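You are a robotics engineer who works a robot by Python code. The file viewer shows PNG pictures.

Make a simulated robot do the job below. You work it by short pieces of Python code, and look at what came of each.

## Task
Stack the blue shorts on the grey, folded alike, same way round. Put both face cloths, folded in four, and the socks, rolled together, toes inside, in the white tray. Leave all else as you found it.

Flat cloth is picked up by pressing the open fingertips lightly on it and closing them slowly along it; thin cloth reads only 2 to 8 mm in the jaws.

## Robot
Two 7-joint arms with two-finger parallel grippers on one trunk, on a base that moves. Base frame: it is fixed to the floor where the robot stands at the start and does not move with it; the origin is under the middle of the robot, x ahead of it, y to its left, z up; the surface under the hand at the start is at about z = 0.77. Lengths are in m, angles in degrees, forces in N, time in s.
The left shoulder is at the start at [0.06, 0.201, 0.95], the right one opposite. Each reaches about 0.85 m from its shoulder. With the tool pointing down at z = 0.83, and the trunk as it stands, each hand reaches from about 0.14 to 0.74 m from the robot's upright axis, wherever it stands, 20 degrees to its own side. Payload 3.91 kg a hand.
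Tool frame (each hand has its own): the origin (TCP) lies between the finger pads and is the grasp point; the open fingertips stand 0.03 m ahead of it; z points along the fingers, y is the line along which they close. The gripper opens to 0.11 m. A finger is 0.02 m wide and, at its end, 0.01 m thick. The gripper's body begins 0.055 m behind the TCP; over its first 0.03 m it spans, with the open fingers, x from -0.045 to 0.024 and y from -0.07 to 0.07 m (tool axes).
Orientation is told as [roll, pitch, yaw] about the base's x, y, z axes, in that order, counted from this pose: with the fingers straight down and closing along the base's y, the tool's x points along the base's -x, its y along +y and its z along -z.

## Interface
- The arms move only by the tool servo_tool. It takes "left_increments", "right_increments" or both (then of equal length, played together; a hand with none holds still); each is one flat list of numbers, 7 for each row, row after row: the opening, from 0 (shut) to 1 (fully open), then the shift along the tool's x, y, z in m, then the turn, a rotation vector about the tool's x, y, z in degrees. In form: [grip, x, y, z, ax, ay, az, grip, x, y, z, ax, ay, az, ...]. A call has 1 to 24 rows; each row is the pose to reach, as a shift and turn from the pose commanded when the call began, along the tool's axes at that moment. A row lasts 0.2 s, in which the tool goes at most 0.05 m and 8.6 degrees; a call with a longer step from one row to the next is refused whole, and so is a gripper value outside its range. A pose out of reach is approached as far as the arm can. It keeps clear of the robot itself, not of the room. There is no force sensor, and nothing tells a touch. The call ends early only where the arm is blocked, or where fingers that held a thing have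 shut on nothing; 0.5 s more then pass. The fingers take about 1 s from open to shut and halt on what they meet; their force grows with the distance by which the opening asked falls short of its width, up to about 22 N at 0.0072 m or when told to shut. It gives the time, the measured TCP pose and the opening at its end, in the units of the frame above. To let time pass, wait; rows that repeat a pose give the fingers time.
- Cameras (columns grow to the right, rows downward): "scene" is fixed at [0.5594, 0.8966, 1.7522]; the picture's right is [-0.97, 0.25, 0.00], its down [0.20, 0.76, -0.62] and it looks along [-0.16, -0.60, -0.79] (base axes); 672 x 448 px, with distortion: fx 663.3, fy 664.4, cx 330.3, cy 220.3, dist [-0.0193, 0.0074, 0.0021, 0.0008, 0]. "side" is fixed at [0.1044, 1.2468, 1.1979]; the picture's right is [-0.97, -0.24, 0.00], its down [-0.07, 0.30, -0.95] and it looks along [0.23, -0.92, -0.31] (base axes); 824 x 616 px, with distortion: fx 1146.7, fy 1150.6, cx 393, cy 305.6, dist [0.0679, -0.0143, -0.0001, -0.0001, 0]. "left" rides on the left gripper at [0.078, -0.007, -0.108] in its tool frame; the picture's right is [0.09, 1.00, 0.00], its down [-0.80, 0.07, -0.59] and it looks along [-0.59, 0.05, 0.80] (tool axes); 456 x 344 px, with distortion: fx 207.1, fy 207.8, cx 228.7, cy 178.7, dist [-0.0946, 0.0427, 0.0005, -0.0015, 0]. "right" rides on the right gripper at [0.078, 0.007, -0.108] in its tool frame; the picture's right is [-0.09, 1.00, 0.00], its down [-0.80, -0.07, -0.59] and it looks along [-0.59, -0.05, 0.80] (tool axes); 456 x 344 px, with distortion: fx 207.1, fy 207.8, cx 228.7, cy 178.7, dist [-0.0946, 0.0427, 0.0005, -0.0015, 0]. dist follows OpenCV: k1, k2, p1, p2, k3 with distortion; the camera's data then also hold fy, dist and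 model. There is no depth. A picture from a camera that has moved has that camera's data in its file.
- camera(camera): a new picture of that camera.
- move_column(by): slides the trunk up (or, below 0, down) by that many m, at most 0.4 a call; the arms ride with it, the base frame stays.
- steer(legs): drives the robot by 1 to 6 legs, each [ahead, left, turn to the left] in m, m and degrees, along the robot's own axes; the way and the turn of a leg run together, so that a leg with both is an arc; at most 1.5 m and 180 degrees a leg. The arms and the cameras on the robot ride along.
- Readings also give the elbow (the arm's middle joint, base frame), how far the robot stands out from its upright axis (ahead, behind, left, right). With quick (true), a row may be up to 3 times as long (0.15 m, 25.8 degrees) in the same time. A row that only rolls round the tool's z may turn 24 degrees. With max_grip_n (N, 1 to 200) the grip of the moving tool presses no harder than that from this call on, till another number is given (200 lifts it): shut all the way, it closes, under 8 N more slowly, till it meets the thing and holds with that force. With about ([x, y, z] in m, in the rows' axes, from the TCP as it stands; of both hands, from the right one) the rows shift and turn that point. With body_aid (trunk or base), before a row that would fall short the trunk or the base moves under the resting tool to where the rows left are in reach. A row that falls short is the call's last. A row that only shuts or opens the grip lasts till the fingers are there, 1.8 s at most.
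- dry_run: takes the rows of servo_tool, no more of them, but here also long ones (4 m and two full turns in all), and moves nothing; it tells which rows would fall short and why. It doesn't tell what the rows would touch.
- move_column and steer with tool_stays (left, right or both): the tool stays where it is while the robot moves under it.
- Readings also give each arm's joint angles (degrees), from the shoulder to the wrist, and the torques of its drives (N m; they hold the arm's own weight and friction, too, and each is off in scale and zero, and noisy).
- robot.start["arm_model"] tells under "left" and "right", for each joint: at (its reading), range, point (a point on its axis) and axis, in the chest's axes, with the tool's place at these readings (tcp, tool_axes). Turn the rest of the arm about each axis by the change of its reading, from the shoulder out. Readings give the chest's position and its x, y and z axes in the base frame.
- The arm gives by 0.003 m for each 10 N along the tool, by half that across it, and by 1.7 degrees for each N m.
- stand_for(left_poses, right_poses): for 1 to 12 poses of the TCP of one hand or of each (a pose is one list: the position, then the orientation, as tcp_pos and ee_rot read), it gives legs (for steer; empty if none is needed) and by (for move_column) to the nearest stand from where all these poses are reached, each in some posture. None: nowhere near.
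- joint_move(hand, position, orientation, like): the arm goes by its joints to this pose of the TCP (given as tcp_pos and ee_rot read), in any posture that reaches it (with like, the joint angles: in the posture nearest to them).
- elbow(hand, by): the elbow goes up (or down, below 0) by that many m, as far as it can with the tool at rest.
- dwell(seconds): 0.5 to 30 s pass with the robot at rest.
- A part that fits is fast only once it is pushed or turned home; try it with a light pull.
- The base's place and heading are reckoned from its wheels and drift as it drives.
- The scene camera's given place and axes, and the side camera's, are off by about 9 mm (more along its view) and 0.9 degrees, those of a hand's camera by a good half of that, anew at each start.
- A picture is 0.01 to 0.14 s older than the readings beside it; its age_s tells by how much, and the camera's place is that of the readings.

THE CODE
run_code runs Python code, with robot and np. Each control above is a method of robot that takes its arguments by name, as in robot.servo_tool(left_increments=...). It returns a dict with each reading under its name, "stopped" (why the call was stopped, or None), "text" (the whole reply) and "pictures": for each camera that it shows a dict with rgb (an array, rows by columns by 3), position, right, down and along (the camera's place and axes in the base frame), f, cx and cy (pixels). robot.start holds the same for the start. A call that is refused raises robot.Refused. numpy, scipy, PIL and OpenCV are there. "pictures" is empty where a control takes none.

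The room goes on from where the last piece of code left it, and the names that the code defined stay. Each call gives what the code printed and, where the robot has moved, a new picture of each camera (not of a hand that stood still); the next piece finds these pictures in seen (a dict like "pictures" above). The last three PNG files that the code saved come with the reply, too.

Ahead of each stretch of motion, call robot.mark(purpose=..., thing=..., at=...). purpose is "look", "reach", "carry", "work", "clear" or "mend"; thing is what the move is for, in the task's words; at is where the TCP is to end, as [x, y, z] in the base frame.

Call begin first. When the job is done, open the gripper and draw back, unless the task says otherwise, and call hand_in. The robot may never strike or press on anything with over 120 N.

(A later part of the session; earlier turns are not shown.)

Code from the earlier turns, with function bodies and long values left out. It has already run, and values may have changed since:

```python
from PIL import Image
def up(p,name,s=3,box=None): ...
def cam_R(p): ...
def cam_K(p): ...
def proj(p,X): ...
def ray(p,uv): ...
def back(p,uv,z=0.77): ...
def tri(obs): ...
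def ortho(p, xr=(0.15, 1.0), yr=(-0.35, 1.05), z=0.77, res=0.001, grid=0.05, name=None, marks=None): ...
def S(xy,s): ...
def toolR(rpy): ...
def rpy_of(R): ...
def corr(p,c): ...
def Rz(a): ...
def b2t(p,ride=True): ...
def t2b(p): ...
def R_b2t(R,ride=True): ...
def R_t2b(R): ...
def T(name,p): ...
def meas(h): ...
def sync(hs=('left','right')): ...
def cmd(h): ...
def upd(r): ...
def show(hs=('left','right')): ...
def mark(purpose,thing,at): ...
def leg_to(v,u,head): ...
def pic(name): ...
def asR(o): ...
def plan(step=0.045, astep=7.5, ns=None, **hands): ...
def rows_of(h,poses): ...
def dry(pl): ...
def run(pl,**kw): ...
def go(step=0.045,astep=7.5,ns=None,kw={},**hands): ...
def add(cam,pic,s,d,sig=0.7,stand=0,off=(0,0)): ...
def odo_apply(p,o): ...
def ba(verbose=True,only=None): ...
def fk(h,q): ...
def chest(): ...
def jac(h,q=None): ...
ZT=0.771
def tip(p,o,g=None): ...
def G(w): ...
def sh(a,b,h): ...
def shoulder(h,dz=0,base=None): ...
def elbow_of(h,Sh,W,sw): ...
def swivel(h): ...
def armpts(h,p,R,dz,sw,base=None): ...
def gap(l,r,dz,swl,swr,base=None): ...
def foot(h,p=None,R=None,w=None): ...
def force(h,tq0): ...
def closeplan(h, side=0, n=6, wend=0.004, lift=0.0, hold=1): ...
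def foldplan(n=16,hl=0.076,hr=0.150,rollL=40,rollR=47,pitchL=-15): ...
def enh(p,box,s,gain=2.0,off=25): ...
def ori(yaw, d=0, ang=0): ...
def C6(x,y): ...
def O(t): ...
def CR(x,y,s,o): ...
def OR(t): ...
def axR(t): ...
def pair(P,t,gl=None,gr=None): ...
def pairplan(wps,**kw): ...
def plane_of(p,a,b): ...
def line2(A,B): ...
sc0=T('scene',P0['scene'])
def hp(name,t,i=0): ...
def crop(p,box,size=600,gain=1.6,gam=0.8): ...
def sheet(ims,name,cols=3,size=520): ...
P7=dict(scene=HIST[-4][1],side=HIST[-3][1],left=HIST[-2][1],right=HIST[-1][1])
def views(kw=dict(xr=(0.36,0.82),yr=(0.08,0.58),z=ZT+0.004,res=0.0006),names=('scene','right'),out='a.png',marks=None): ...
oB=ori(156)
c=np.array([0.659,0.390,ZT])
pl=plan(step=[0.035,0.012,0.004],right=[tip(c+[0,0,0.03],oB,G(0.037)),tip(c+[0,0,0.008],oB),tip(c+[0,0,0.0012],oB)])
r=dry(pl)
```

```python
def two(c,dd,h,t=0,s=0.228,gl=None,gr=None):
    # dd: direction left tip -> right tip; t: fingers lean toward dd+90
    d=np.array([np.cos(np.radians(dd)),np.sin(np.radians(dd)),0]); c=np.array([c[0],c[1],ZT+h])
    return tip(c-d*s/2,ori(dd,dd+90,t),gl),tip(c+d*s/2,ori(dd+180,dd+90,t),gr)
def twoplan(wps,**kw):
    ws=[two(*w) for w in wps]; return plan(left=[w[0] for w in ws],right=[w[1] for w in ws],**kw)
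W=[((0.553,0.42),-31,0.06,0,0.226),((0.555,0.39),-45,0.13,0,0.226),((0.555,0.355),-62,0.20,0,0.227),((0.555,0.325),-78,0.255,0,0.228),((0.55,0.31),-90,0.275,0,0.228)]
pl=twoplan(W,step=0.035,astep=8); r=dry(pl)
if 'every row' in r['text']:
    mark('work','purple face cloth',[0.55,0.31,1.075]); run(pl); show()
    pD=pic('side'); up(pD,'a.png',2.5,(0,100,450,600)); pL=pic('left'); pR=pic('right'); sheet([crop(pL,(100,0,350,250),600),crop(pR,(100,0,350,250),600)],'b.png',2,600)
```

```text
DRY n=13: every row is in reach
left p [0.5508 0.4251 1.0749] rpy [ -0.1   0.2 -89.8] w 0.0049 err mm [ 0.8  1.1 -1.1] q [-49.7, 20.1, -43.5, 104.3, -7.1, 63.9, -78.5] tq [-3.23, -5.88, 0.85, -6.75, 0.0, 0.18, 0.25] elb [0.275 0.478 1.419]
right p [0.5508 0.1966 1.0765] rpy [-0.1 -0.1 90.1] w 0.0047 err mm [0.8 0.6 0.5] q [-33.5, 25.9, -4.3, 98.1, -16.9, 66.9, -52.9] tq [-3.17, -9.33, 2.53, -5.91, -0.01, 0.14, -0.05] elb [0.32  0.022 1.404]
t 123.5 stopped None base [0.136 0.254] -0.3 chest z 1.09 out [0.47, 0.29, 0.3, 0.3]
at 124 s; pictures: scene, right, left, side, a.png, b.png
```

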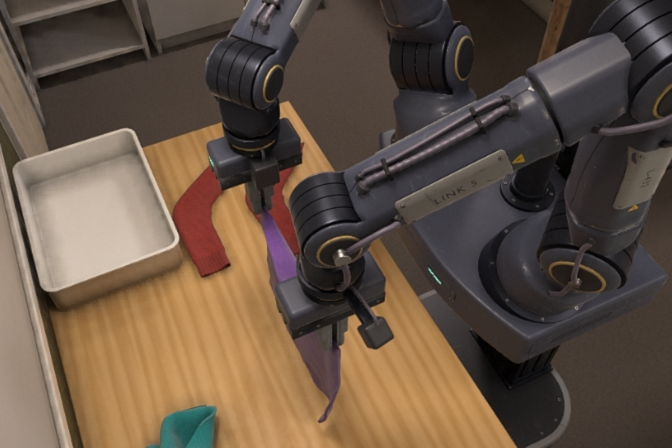

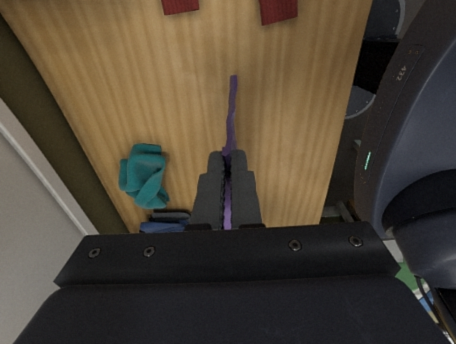

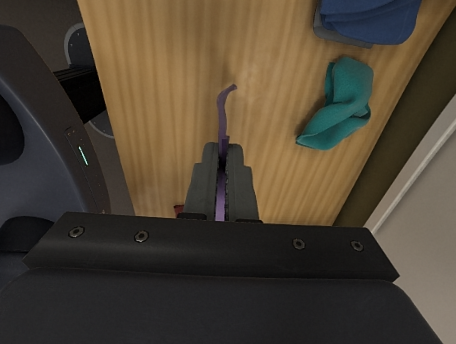

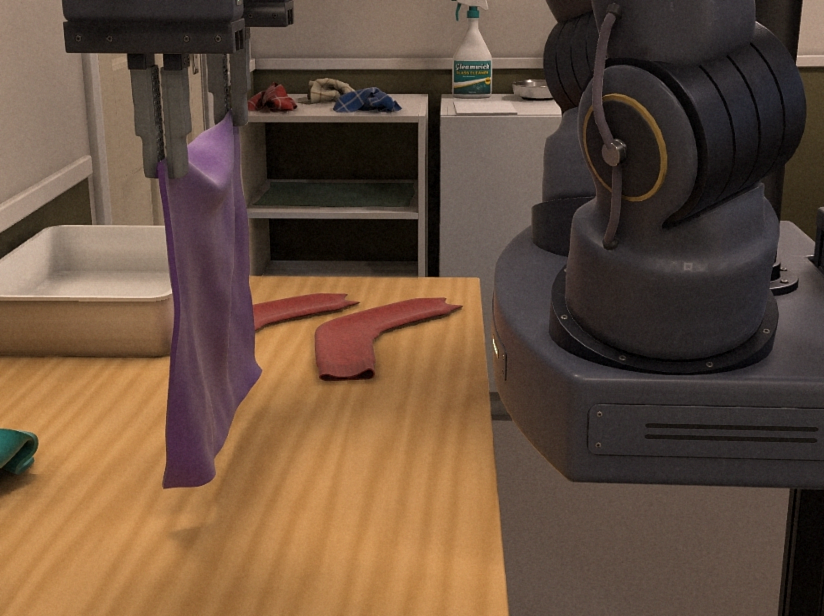

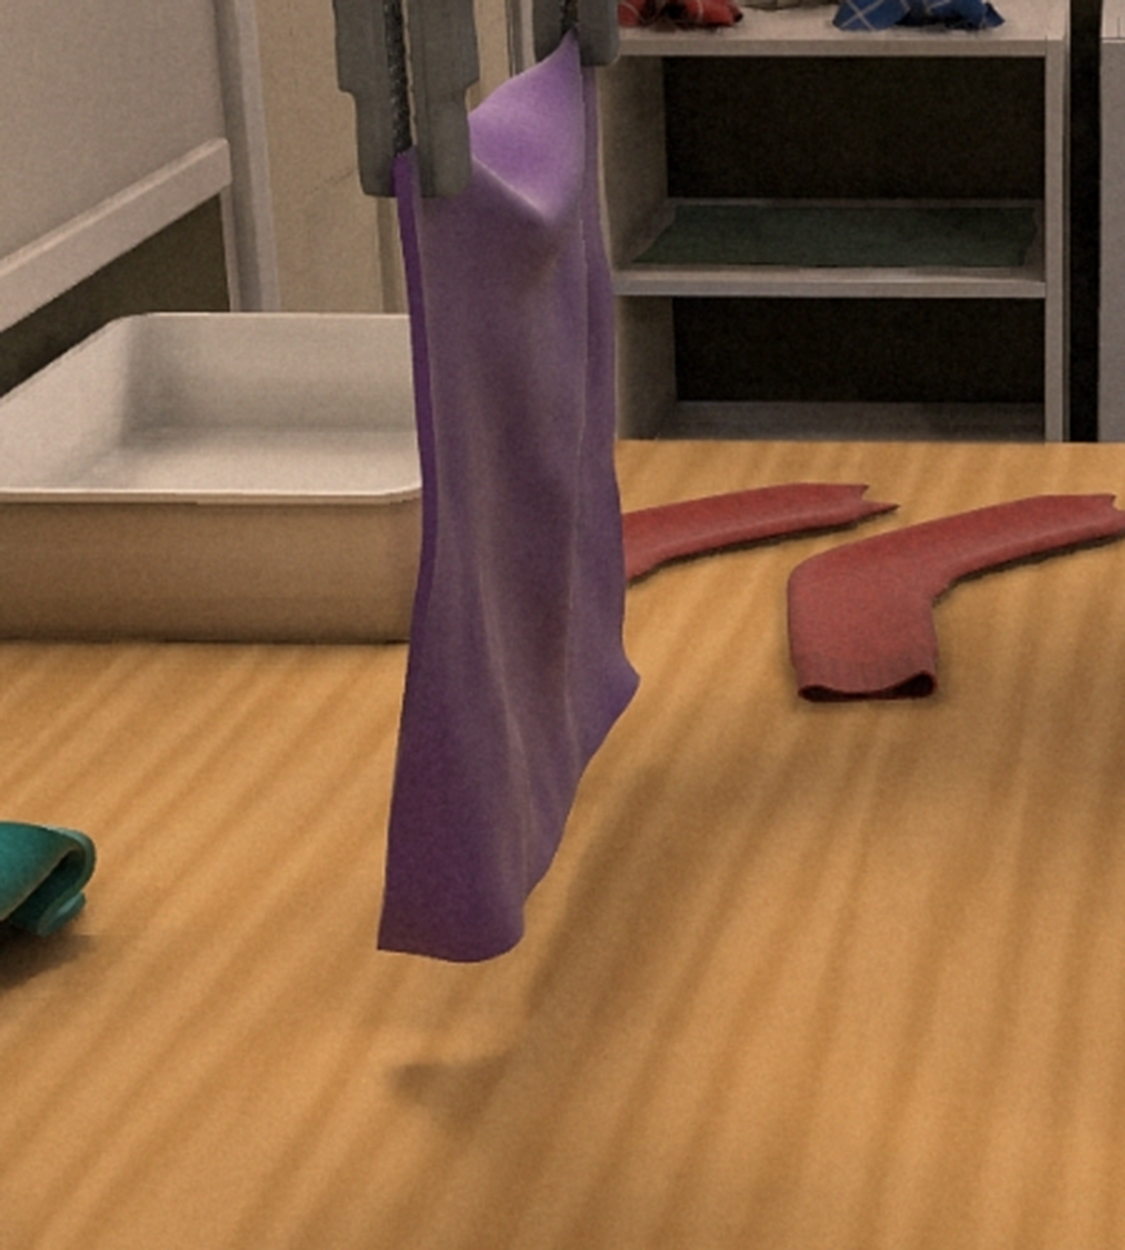

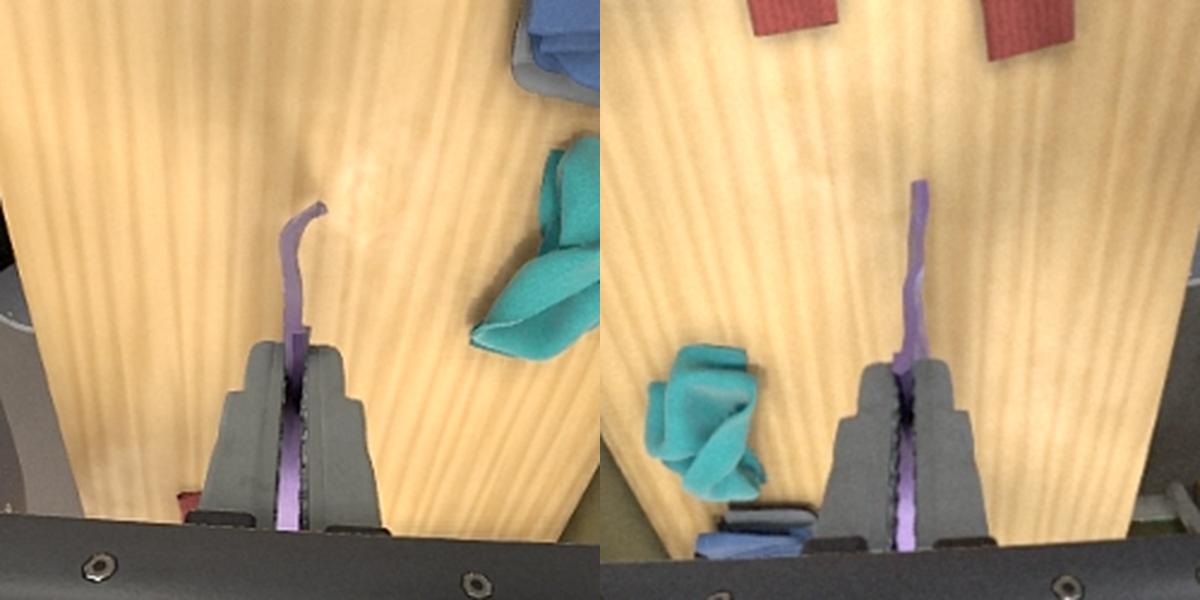

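```python
a=tri([(pD,(164,488)),(pL,(100+322*250/600,208*250/600))]); b=tri([(pD,(262,372)),(pR,(100+320*250/600,181*250/600))]); print(a,b)
HT=0.275-(min(a[0][2],b[0][2])-ZT); print('touch',HT)
C0=0.31
W=[((0.515,C0),-90,HT+0.012,0),((0.525,C0),-90,HT-0.006,-3),((0.57,C0),-90,HT-0.022,-6),((0.625,C0),-90,HT-0.055,-6),((0.665,C0),-90,0.135,0)]
pl=twoplan(W,step=0.022,astep=8); r=dry(pl)
if 'every row' in r['text'] and 0.21<HT<0.26:
    mark('work','purple face cloth',[0.58,0.31,0.82]); run(pl); show()
    V=views(dict(xr=(0.44,0.76),yr=(0.13,0.49),z=ZT+0.004,res=0.0005,grid=0.02),('scene','side')); up(V['side'],'b.png',3,(0,230,400,600))
```

```text
(array([0.5673561, 0.4240744, 0.8045683]), [0.0027047993045700674, 0.002704799304569989]) (array([0.54052484, 0.17457401, 0.80396382]), [0.002819881794328903, 0.0028198817943289297])
touch 0.24203617966787883
DRY n=12: every row is in reach
left p [0.6654 0.4258 0.935 ] rpy [ -0.1   0.  -89.9] w 0.0049 err mm [ 0.4  1.8 -1. ] q [-27.7, 48.5, -35.2, 88.1, 7.2, 50.3, -91.7] tq [-4.85, -13.19, 0.01, -5.89, 0.06, 0.11, 0.26] elb [0.423 0.418 1.341]
right p [0.6656 0.1963 0.9369] rpy [-0.1 -0.1 90.2] w 0.0047 err mm [0.6 0.3 0.9] q [-22.3, 51.3, -5.6, 81.9, -18.0, 54.5, -60.6] tq [-4.81, -14.95, 2.18, -5.88, 0.09, 0.19, -0.11] elb [0.44  0.07  1.323]
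t 129.7 stopped None base [0.136 0.254] -0.3 chest z 1.0899 out [0.58, 0.29, 0.3, 0.29]
at 130 s; pictures: scene, right, left, side, a.png, b.png
```

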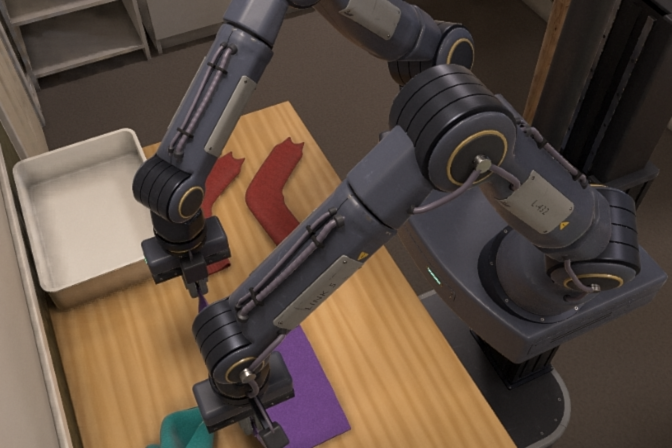

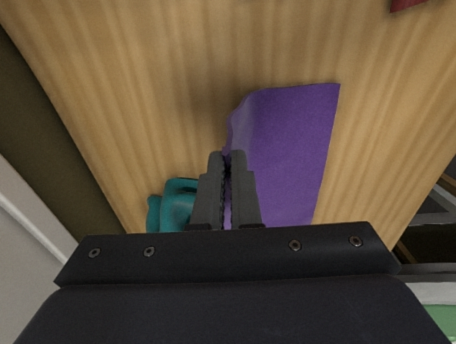

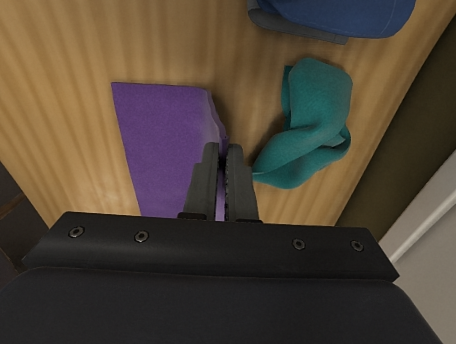

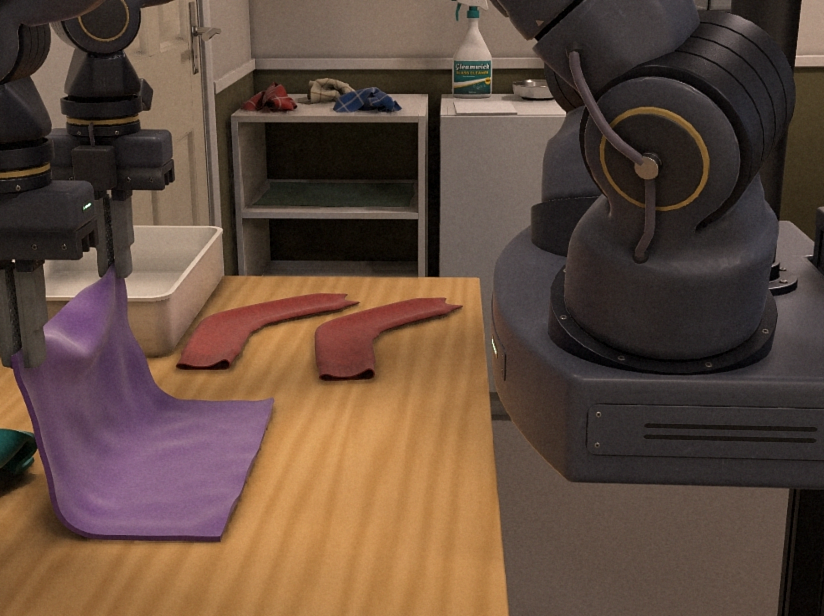

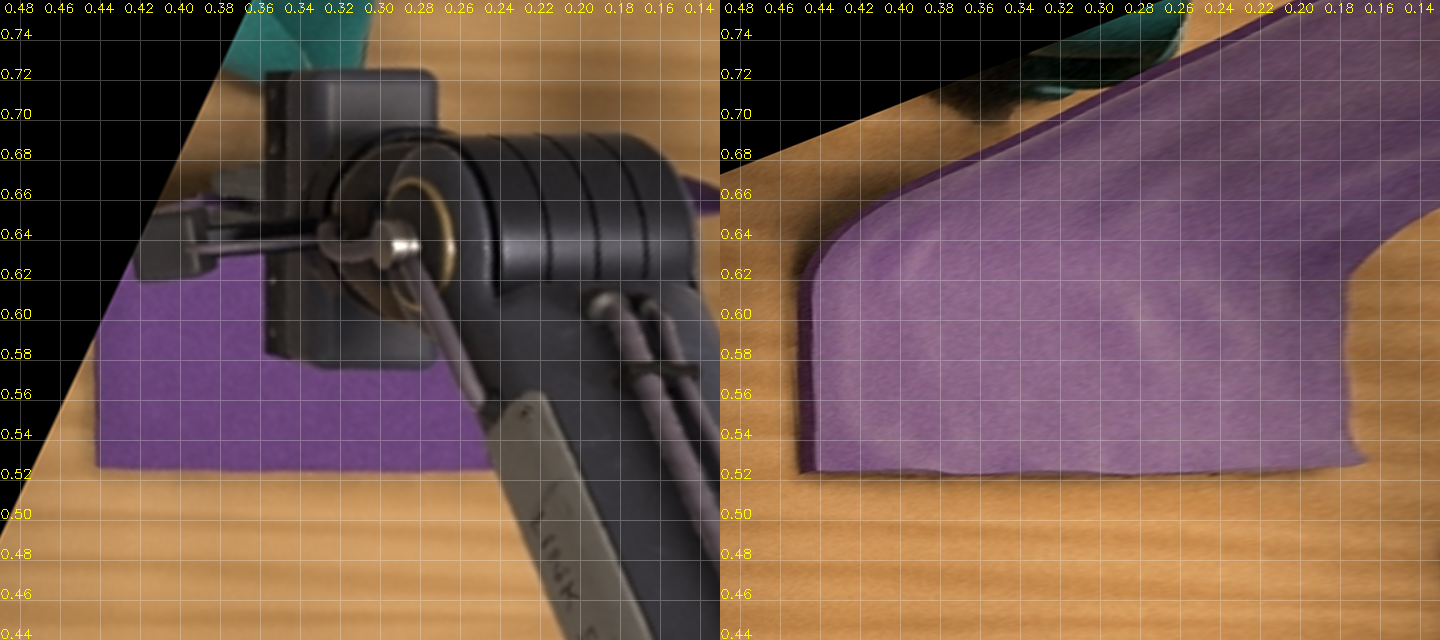

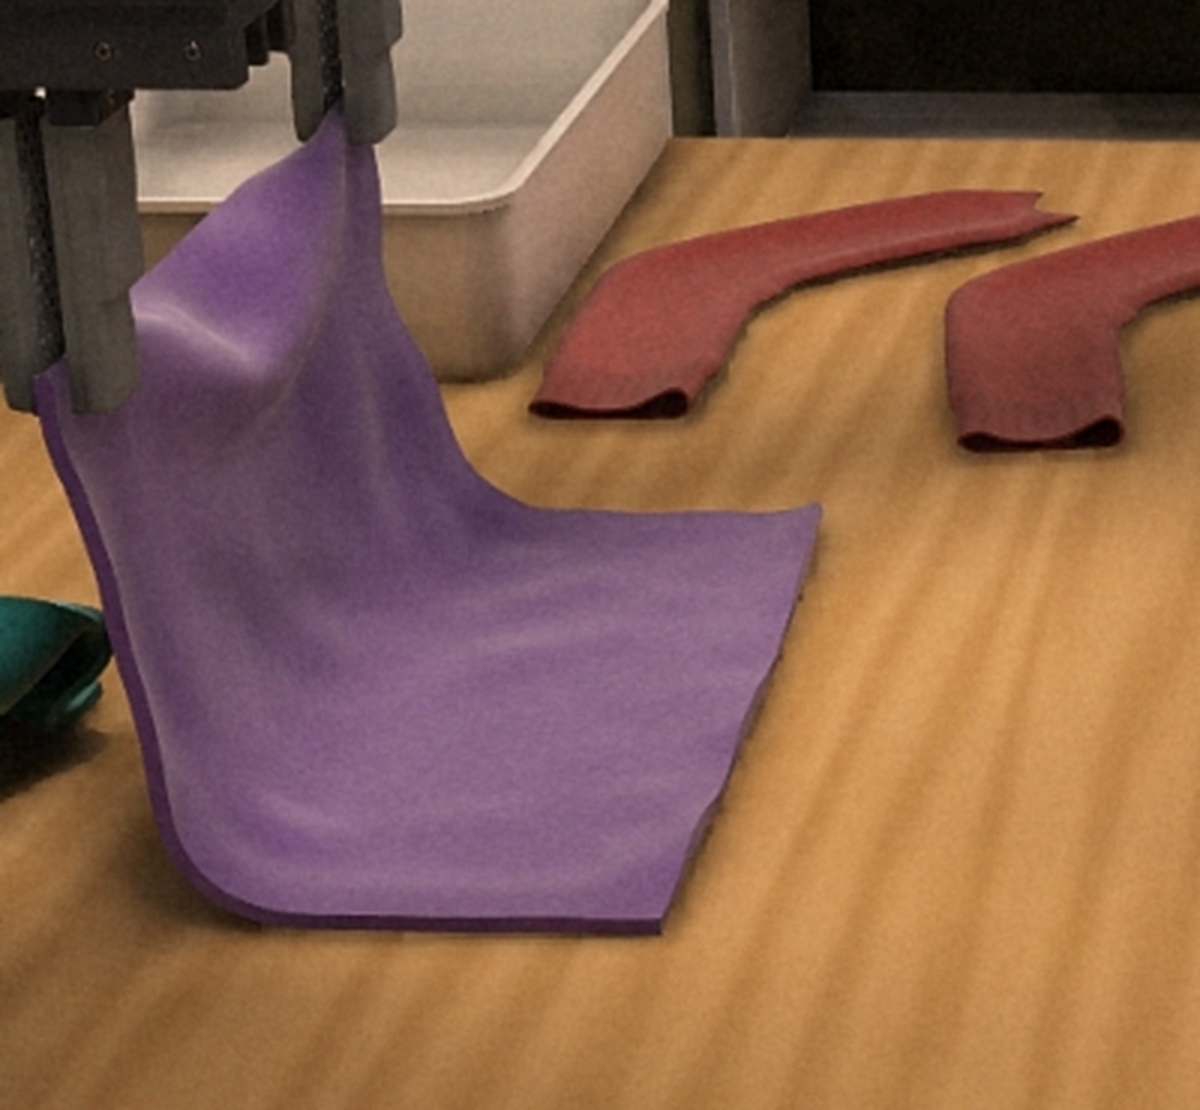

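```python
W=[((0.657,C0),-90,0.108,7),((0.628,C0),-90,0.075,18),((0.588,C0),-90,0.044,30),((0.554,C0),-90,0.021,38)]
pl=twoplan(W,step=0.02,astep=6); r=dry(pl)
if 'every row' in r['text']:
    run(pl); show()
    pD=pic('side'); up(pD,'b.png',4,(0,360,330,600)); pL=pic('left'); pR=pic('right')
    kw=dict(xr=(0.48,0.70),yr=(0.13,0.49),z=ZT+0.004,res=0.0005,grid=0.02)
    Image.fromarray(np.hstack([ortho(pL,**kw),ortho(pR,**kw)])).save('a.png')
```

```text
DRY n=11: every row is in reach
left p [0.5357 0.4254 0.8152] rpy [ 38.    0.2 -90.1] w 0.0049 err mm [ 0.2  1.4 -0.4] q [-19.0, 59.9, -22.1, 137.1, 7.0, -50.6, -89.3] tq [-4.29, -11.44, 0.27, -0.32, 0.21, -0.56, 0.19] elb [0.475 0.42  1.282]
right p [0.5357 0.1967 0.8165] rpy [-38.1   0.3  90.1] w 0.0047 err mm [0.2 0.7 0.9] q [-72.5, 83.8, -44.7, 129.1, -3.9, -30.6, -27.9] tq [-2.01, -12.52, -2.36, 0.13, 0.26, -0.16, -0.04] elb [0.299 0.338 1.234]
t 132.9 stopped None base [0.136 0.254] -0.3 chest z 1.0899 out [0.43, 0.29, 0.29, 0.29]
at 133 s; pictures: scene, right, left, side, b.png, a.png
```

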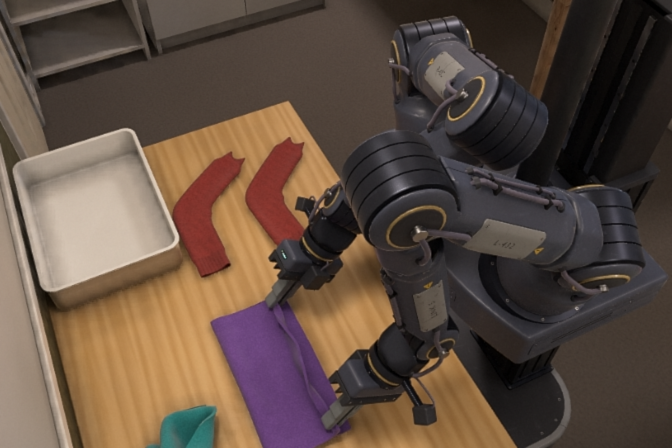

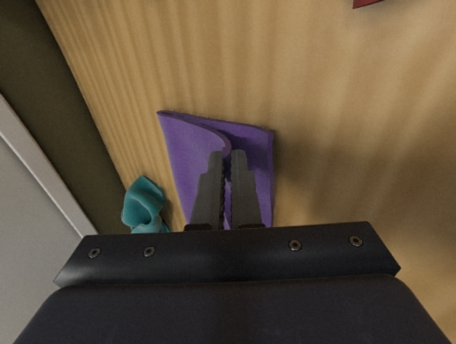

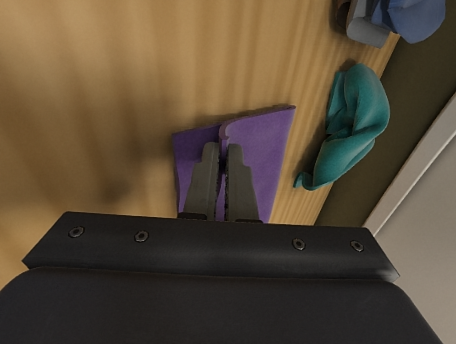

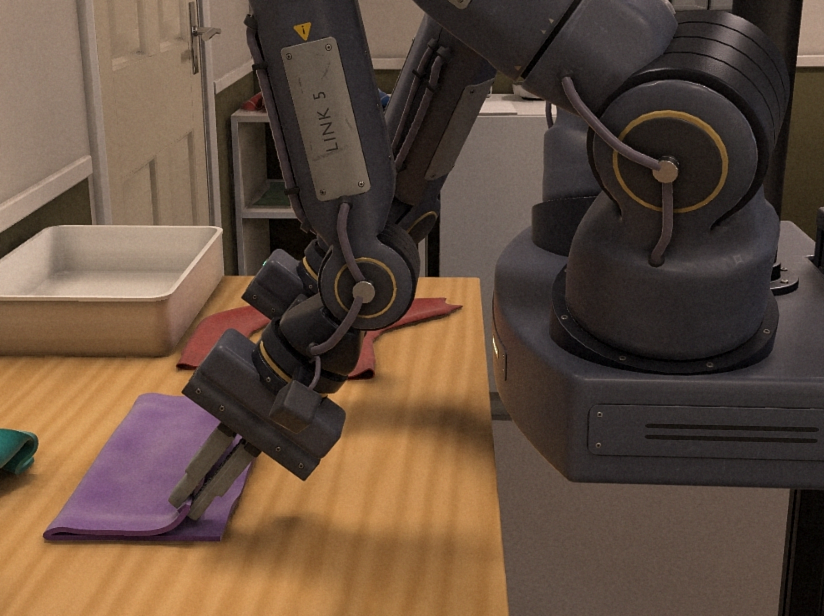

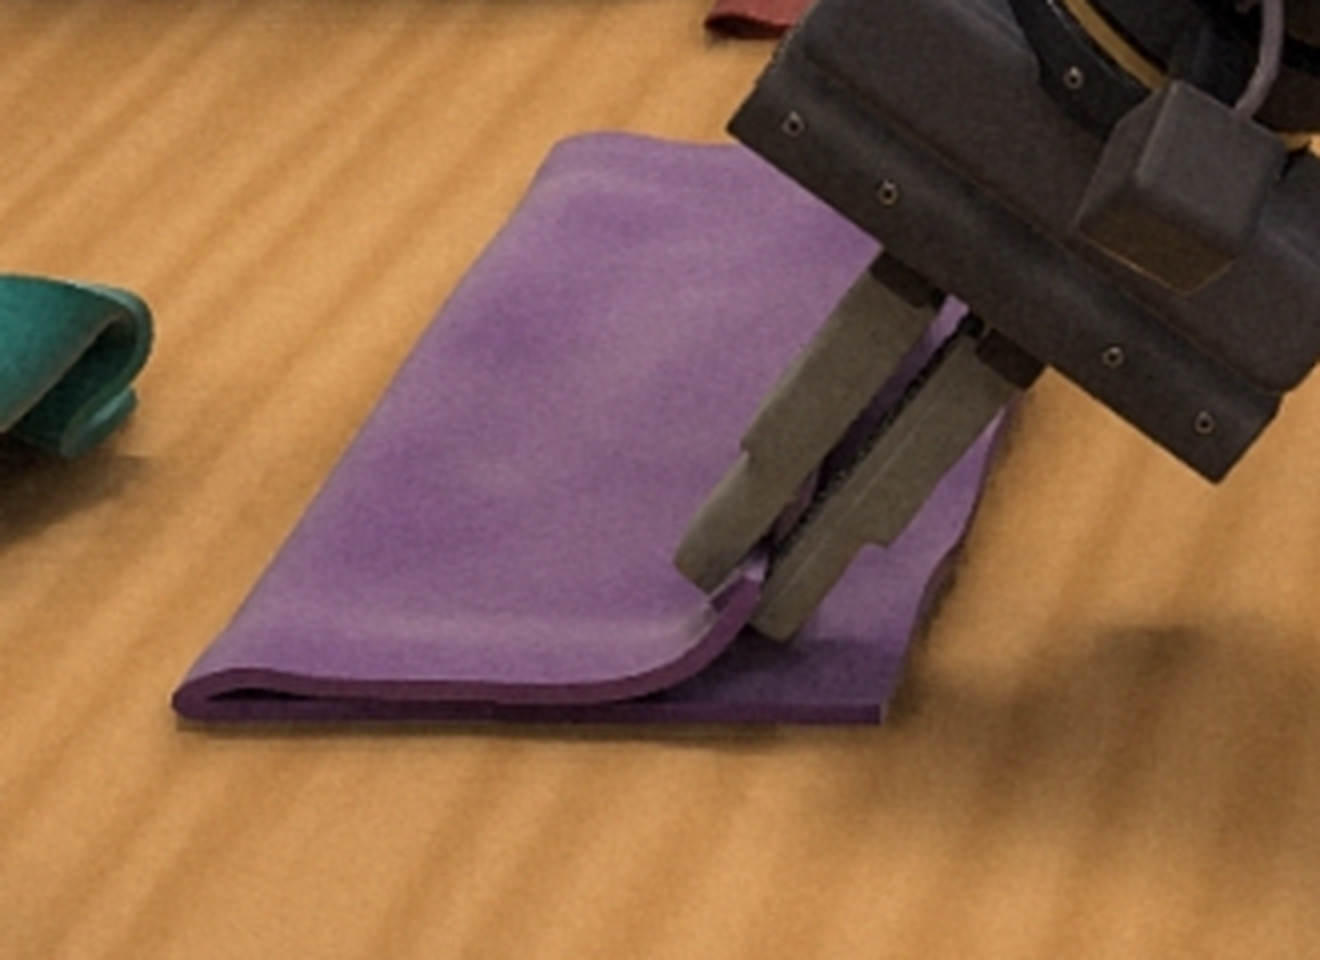

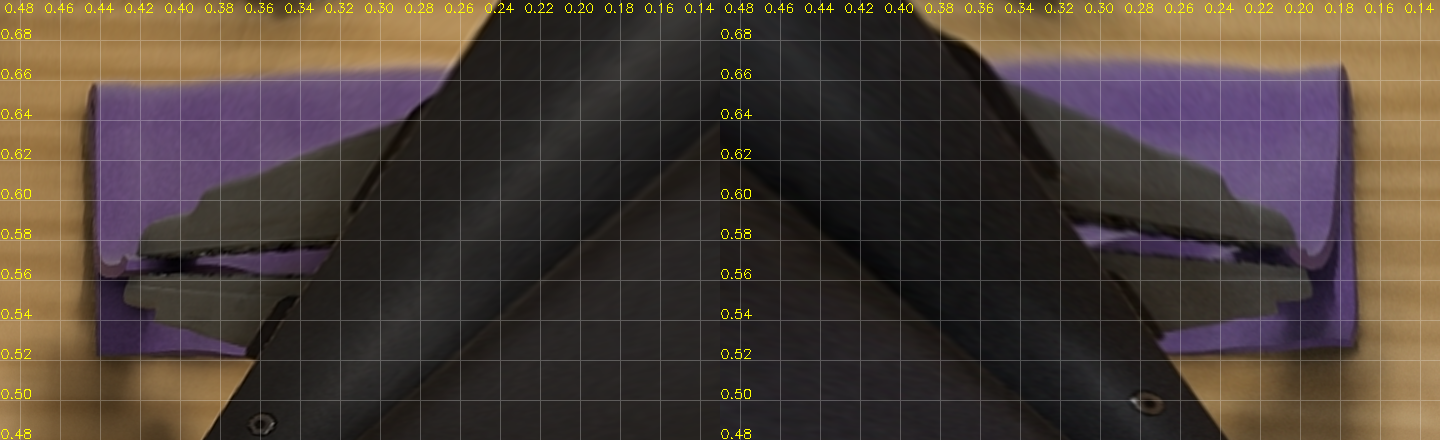

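```python
g=G(0.022)
W=[((0.553,C0),-90,0.022,35,0.229,g,g),((0.541,C0),-90,0.016,22,0.233,g,g),((0.522,C0),-90,0.011,7,0.236,g,g),((0.497,C0),-90,0.0105,0,0.236,g,g),((0.49,C0),-90,0.05,0,0.24,G(0.035),G(0.035))]
ws=[two(*w) for w in W]
L=[w[0] for w in ws]+[tip([0.55,0.50,ZT+0.15],ori(-70),G(0.07))]; Rr=[w[1] for w in ws]+[tip([0.55,0.24,ZT+0.13],ori(45),G(0.07))]
pl=plan(step=[.02,.012,.012,.012,.03,.04],ns=[3,0,0,0,0,0],astep=8,left=L,right=Rr); r=dry(pl)
if 'every row' in r['text']:
    mark('clear','purple face cloth',[0.55,0.24,0.93]); run(pl); show()
    V=views(dict(xr=(0.48,0.70),yr=(0.13,0.49),z=ZT+0.008,res=0.0005,grid=0.02),('scene','right')); up(pic('side'),'b.png',4,(0,360,330,600))
```

```text
DRY n=17: every row is in reach
left p [0.5503 0.5016 0.9503] rpy [ -0.1  -0.3 -69.9] w 0.0699 err mm [ 0.3  1.6 -0.7] q [-33.0, 31.9, -47.3, 113.3, 5.2, 40.6, -82.4] tq [-3.7, -7.71, 0.22, -4.89, 0.12, 0.05, 0.26] elb [0.349 0.459 1.393]
right p [0.5506 0.241  0.9317] rpy [-0.3  0.1 45. ] w 0.0699 err mm [0.6 1.  0.7] q [-40.8, 45.4, -15.2, 103.5, -10.4, 42.6, -8.0] tq [-4.06, -11.99, 1.59, -4.29, 0.03, 0.13, -0.07] elb [0.379 0.115 1.367]
t 137.2 stopped None base [0.136 0.254] -0.3 chest z 1.0902 out [0.47, 0.29, 0.35, 0.3]
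at 137 s; pictures: scene, right, left, side, a.png, b.png
```

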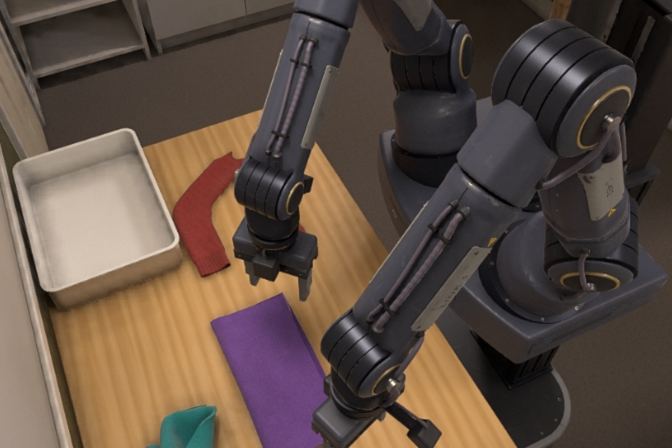

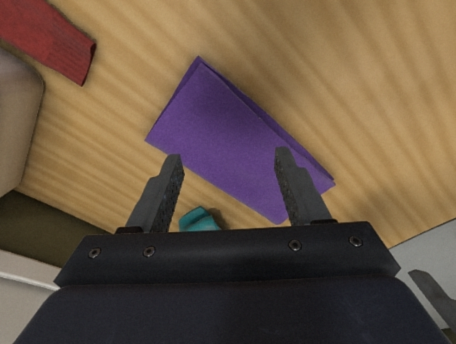

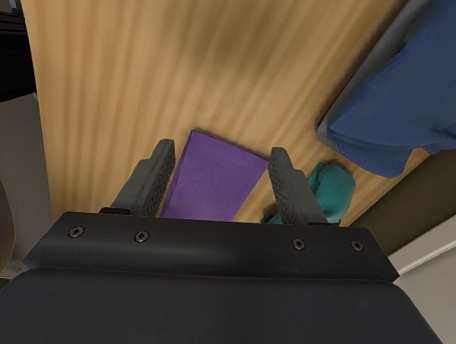

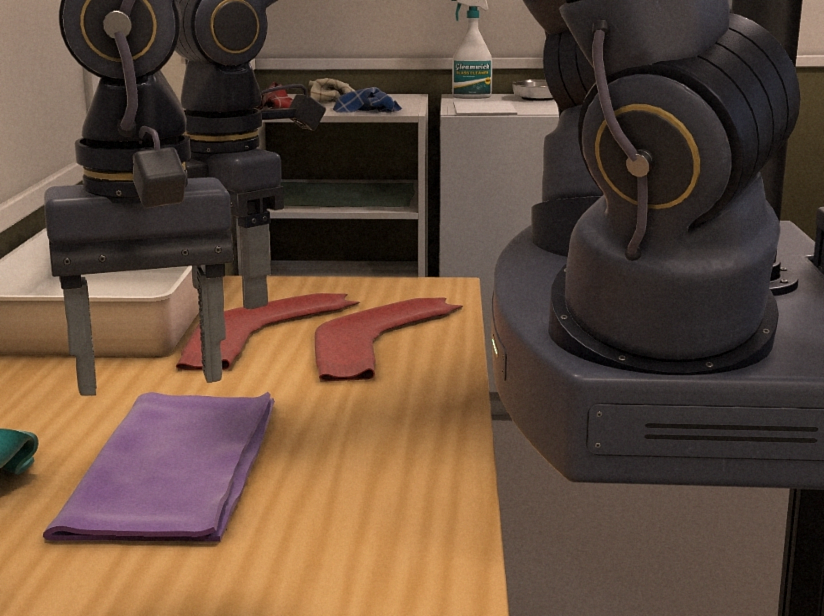

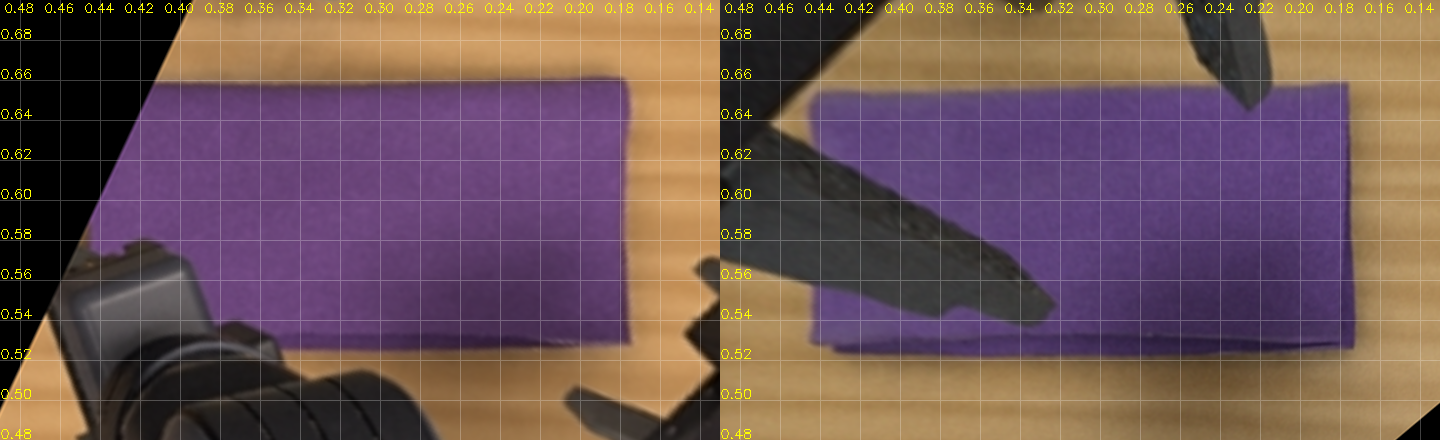

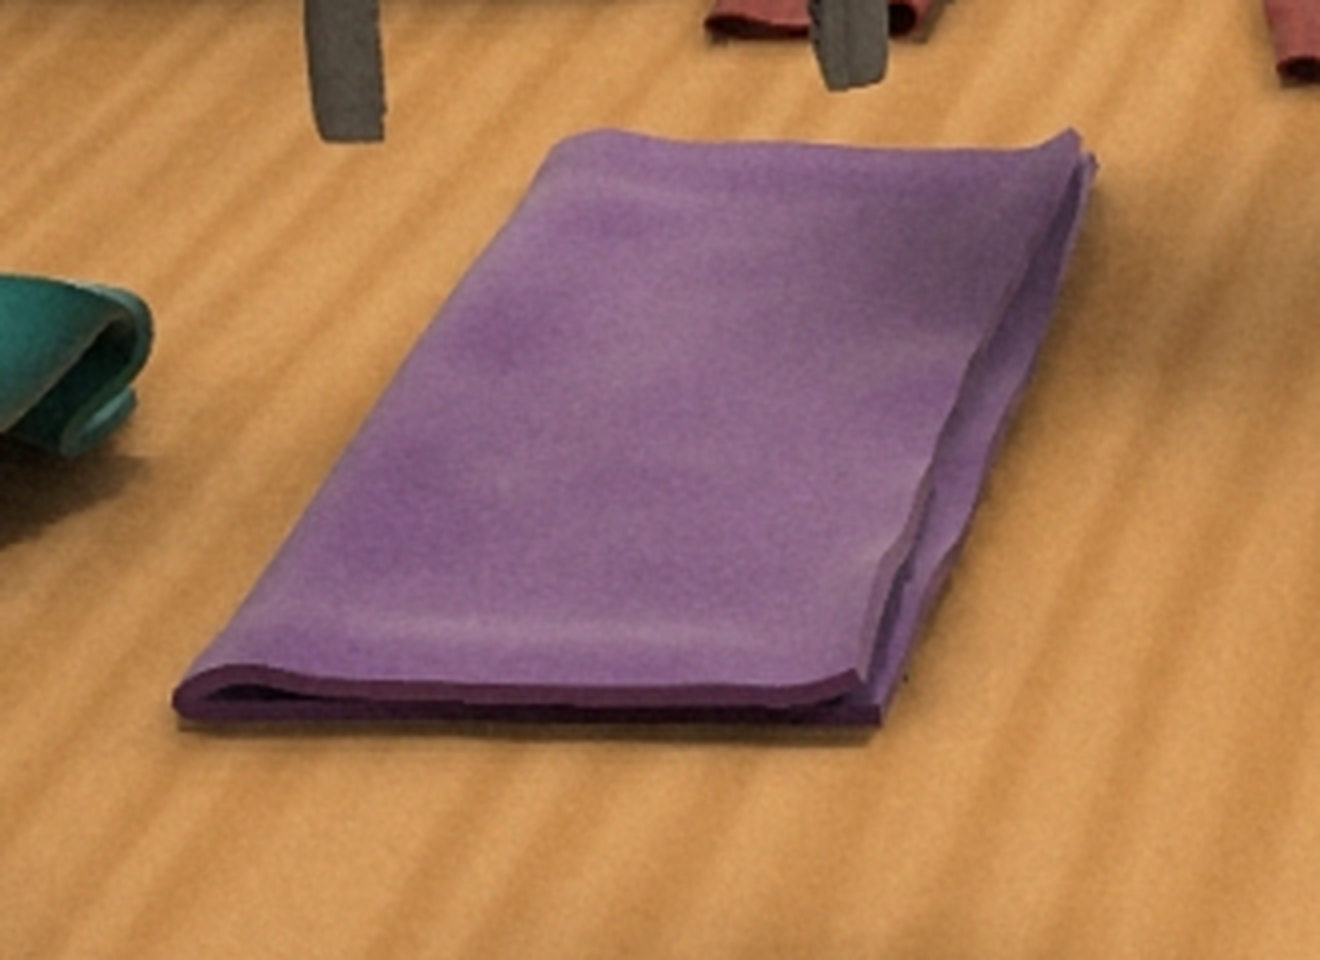

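```python
oC=ori(0.6); c=np.array([0.591,0.309,ZT])
pl=plan(step=[0.035,0.012,0.004],astep=8.4,right=[tip(c+[0,0,0.03],oC,G(0.06)),tip(c+[0,0,0.01],oC),tip(c+[0,0,0.003],oC)],left=[tip([0.57,0.54,ZT+0.16],ori(-50),G(0.06)),(None,None,None),(None,None,None)]); r=dry(pl)
if 'every row' in r['text']:
    mark('work','purple face cloth',c+[0,0,0.033]); run(pl); show(['right'])
    e=(meas('right')[0]-cmd('right')[0])[2]
    if 0.0007<e<0.005:
        run({'right':closeplan('right',0,n=8,hold=2)},max_grip_n=12); show(['right'])
    enh(pic('right'),(60,0,400,230),4,1.8,0).save('a.png'); up(pic('side'),'b.png',4,(0,360,330,600))
```

```text
DRY n=10: every row is in reach
right p [0.5918 0.3099 0.8068] rpy [0.  0.  0.5] w 0.0601 err mm [0.8 0.9 2.8] q [-43.7, 71.8, -21.1, 85.6, 6.2, 35.7, 28.3] tq [-3.89, -13.67, 0.89, -3.18, 0.2, 0.03, -0.01] elb [0.43  0.22  1.266]
t 139.5 stopped None base [0.136 0.254] -0.3 chest z 1.0903 out [0.51, 0.29, 0.37, 0.3]
right p [0.5921 0.3105 0.8067] rpy [-0.1  0.2  0.4] w 0.0096 err mm [1.1 1.5 2.7] q [-43.7, 71.9, -21.1, 85.2, 6.2, 36.2, 28.5] tq [-3.73, -13.32, 0.54, -2.46, 0.05, 0.23, -0.06] elb [0.43  0.221 1.265]
t 144.3 stopped None base [0.136 0.254] -0.3 chest z 1.0902 out [0.51, 0.29, 0.37, 0.3]
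at 144 s; pictures: scene, right, left, side, a.png, b.png
```

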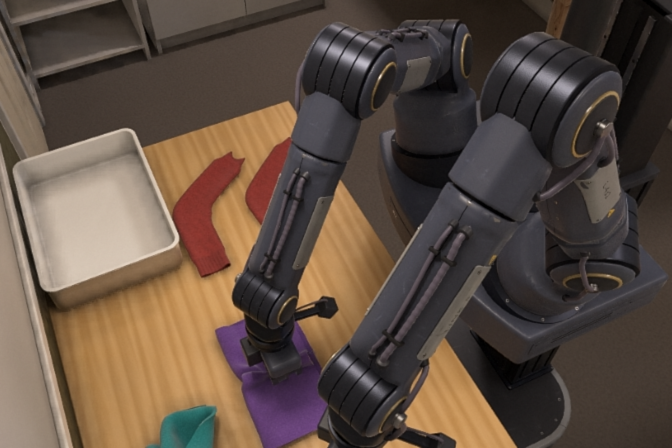

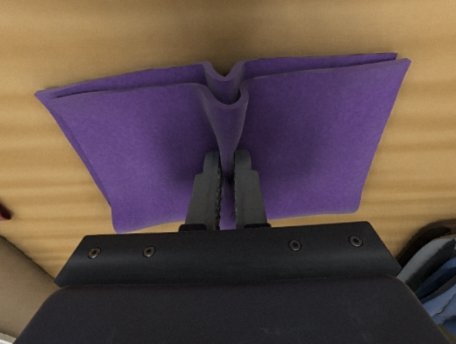

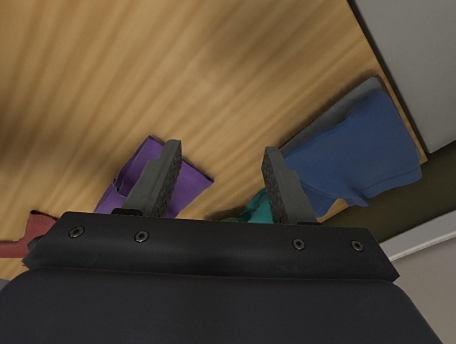

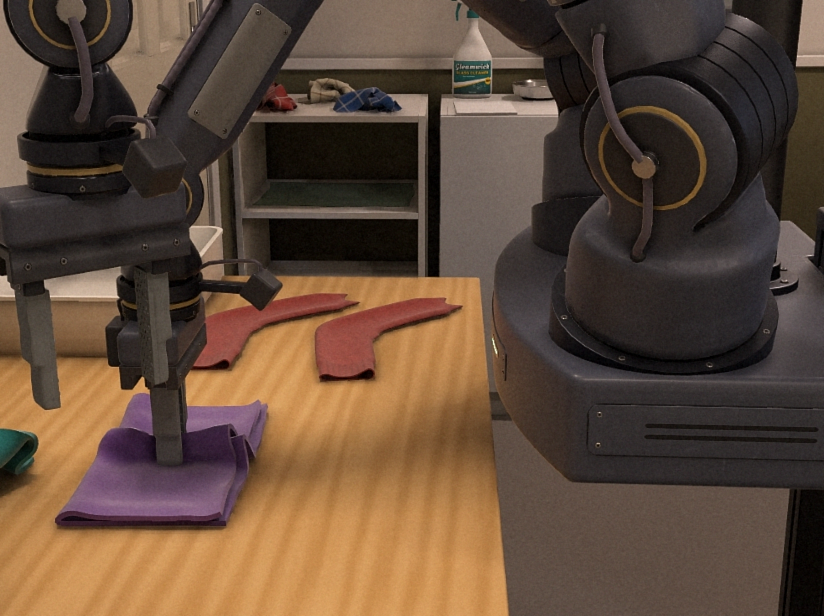

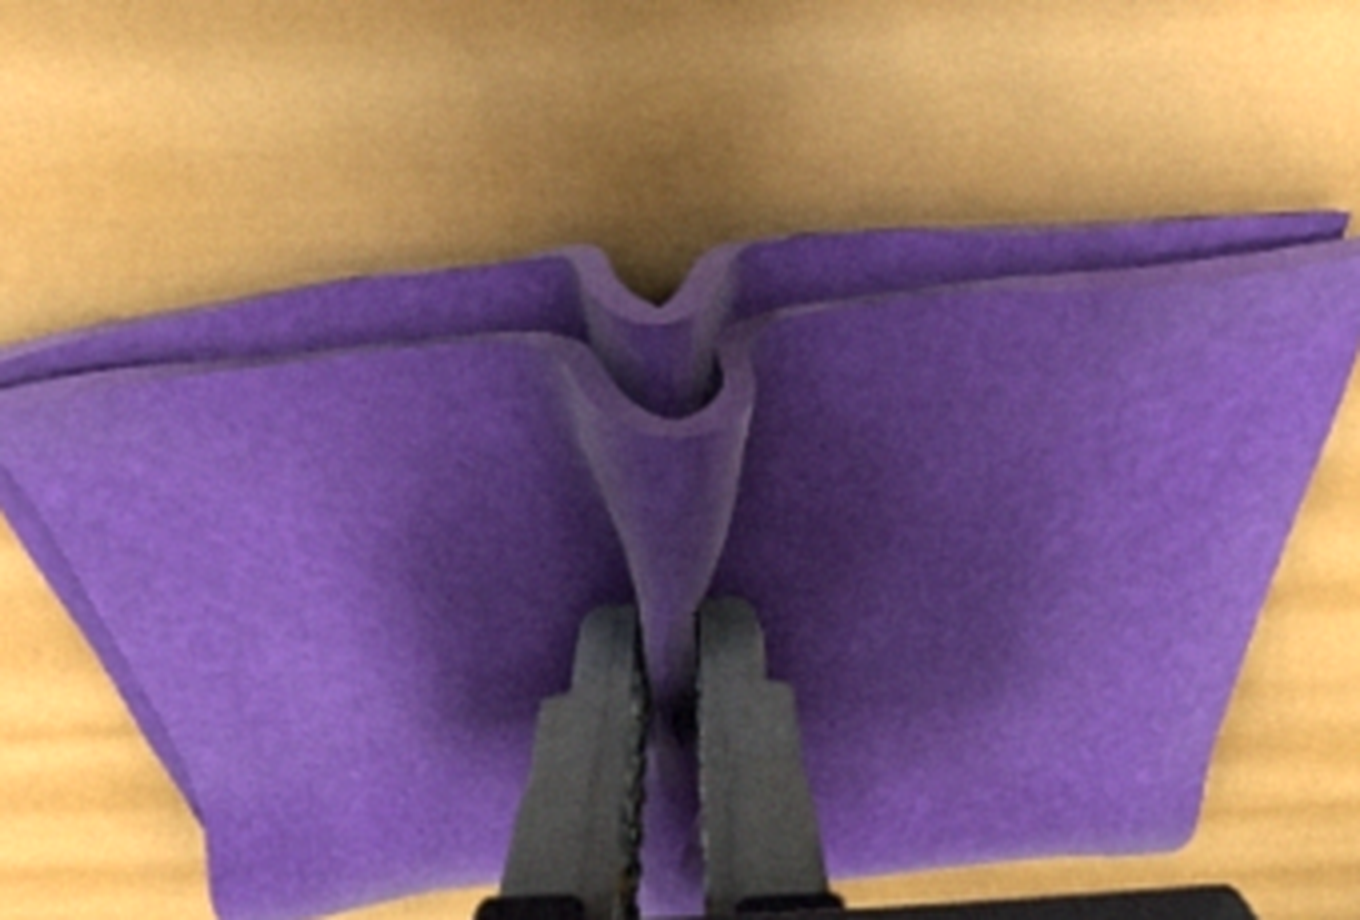

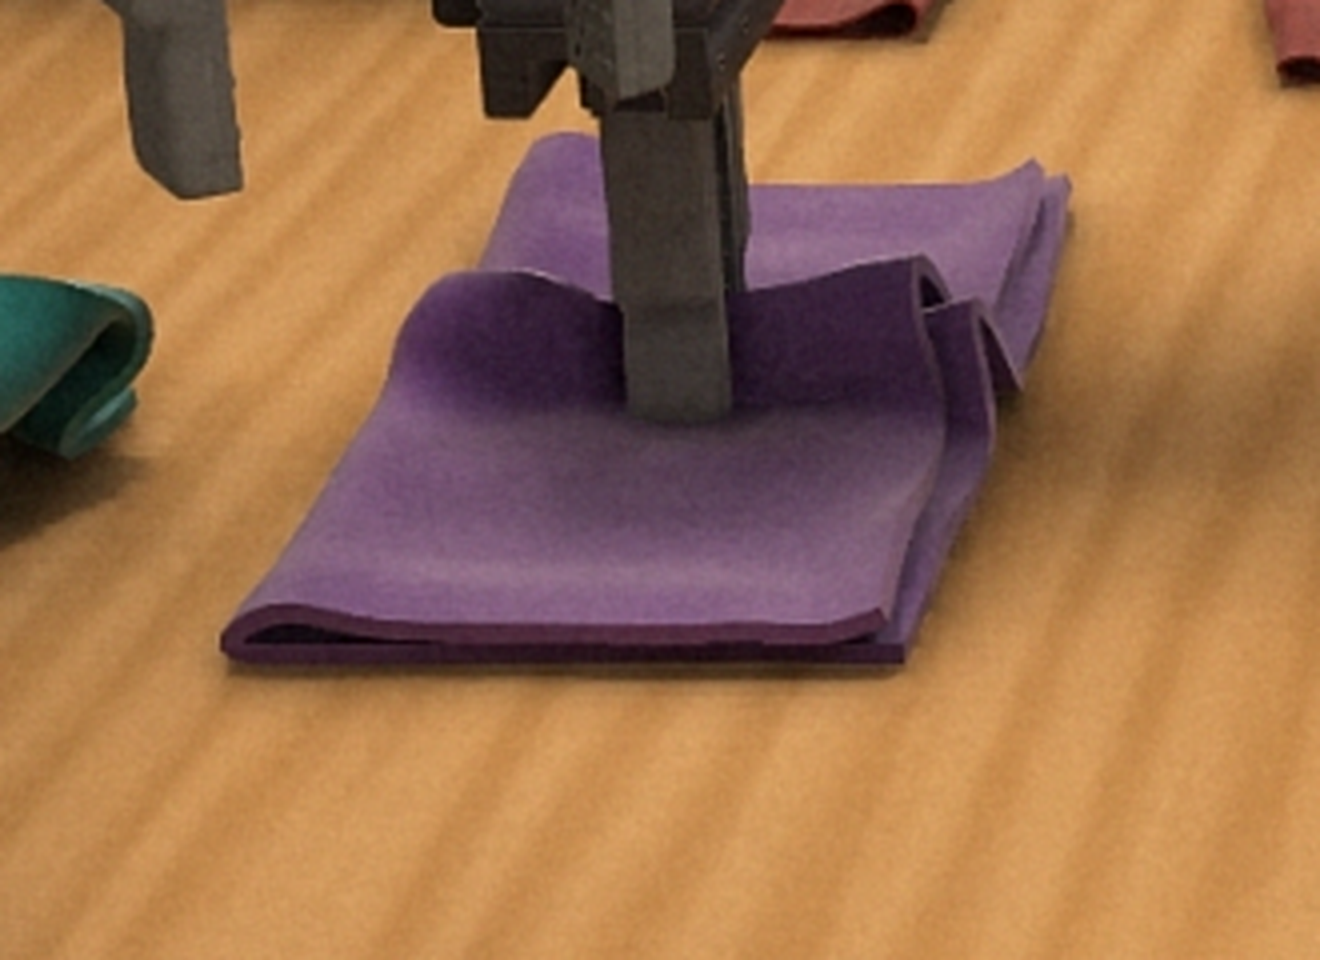

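```python
mark('carry','purple face cloth',[0.80,-0.14,0.83])
go(step=[0.025,0.04],right=[tip(c+[0,0,0.09],oC),tip([0.62,0.22,ZT+0.20],oC)]); show(['right'])
pR=pic('right'); pD=pic('side'); pS=pic('scene'); pL=pic('left')
sheet([crop(pR,(80,0,380,300),700),crop(pS,(150,190,350,390),700)],'a.png',2,700)
pR7=T('right',P7['right'])
kw=dict(xr=(0.62,0.93),yr=(-0.33,0.08),res=0.0005,grid=0.02)
Image.fromarray(np.hstack([ortho(sc0,z=0.836,**kw),ortho(pR7,z=0.836,**kw)])).save('b.png')
Image.fromarray(np.hstack([ortho(sc0,z=0.775,**kw),ortho(pR7,z=0.775,**kw)])).save('c.png')
```

```text
right p [0.6205 0.2198 1.0015] rpy [0.2 0.2 0.5] w 0.0087 err mm [ 0.5 -0.2  0.5] q [-42.8, 44.9, -26.4, 87.6, 0.0, 58.5, 21.3] tq [-4.62, -12.54, 0.96, -6.36, -0.02, 0.12, -0.02] elb [0.372 0.119 1.371]
t 146.4 stopped None base [0.136 0.254] -0.3 chest z 1.0901 out [0.54, 0.29, 0.37, 0.3]
at 146 s; pictures: scene, right, side, a.png, b.png, c.png
```

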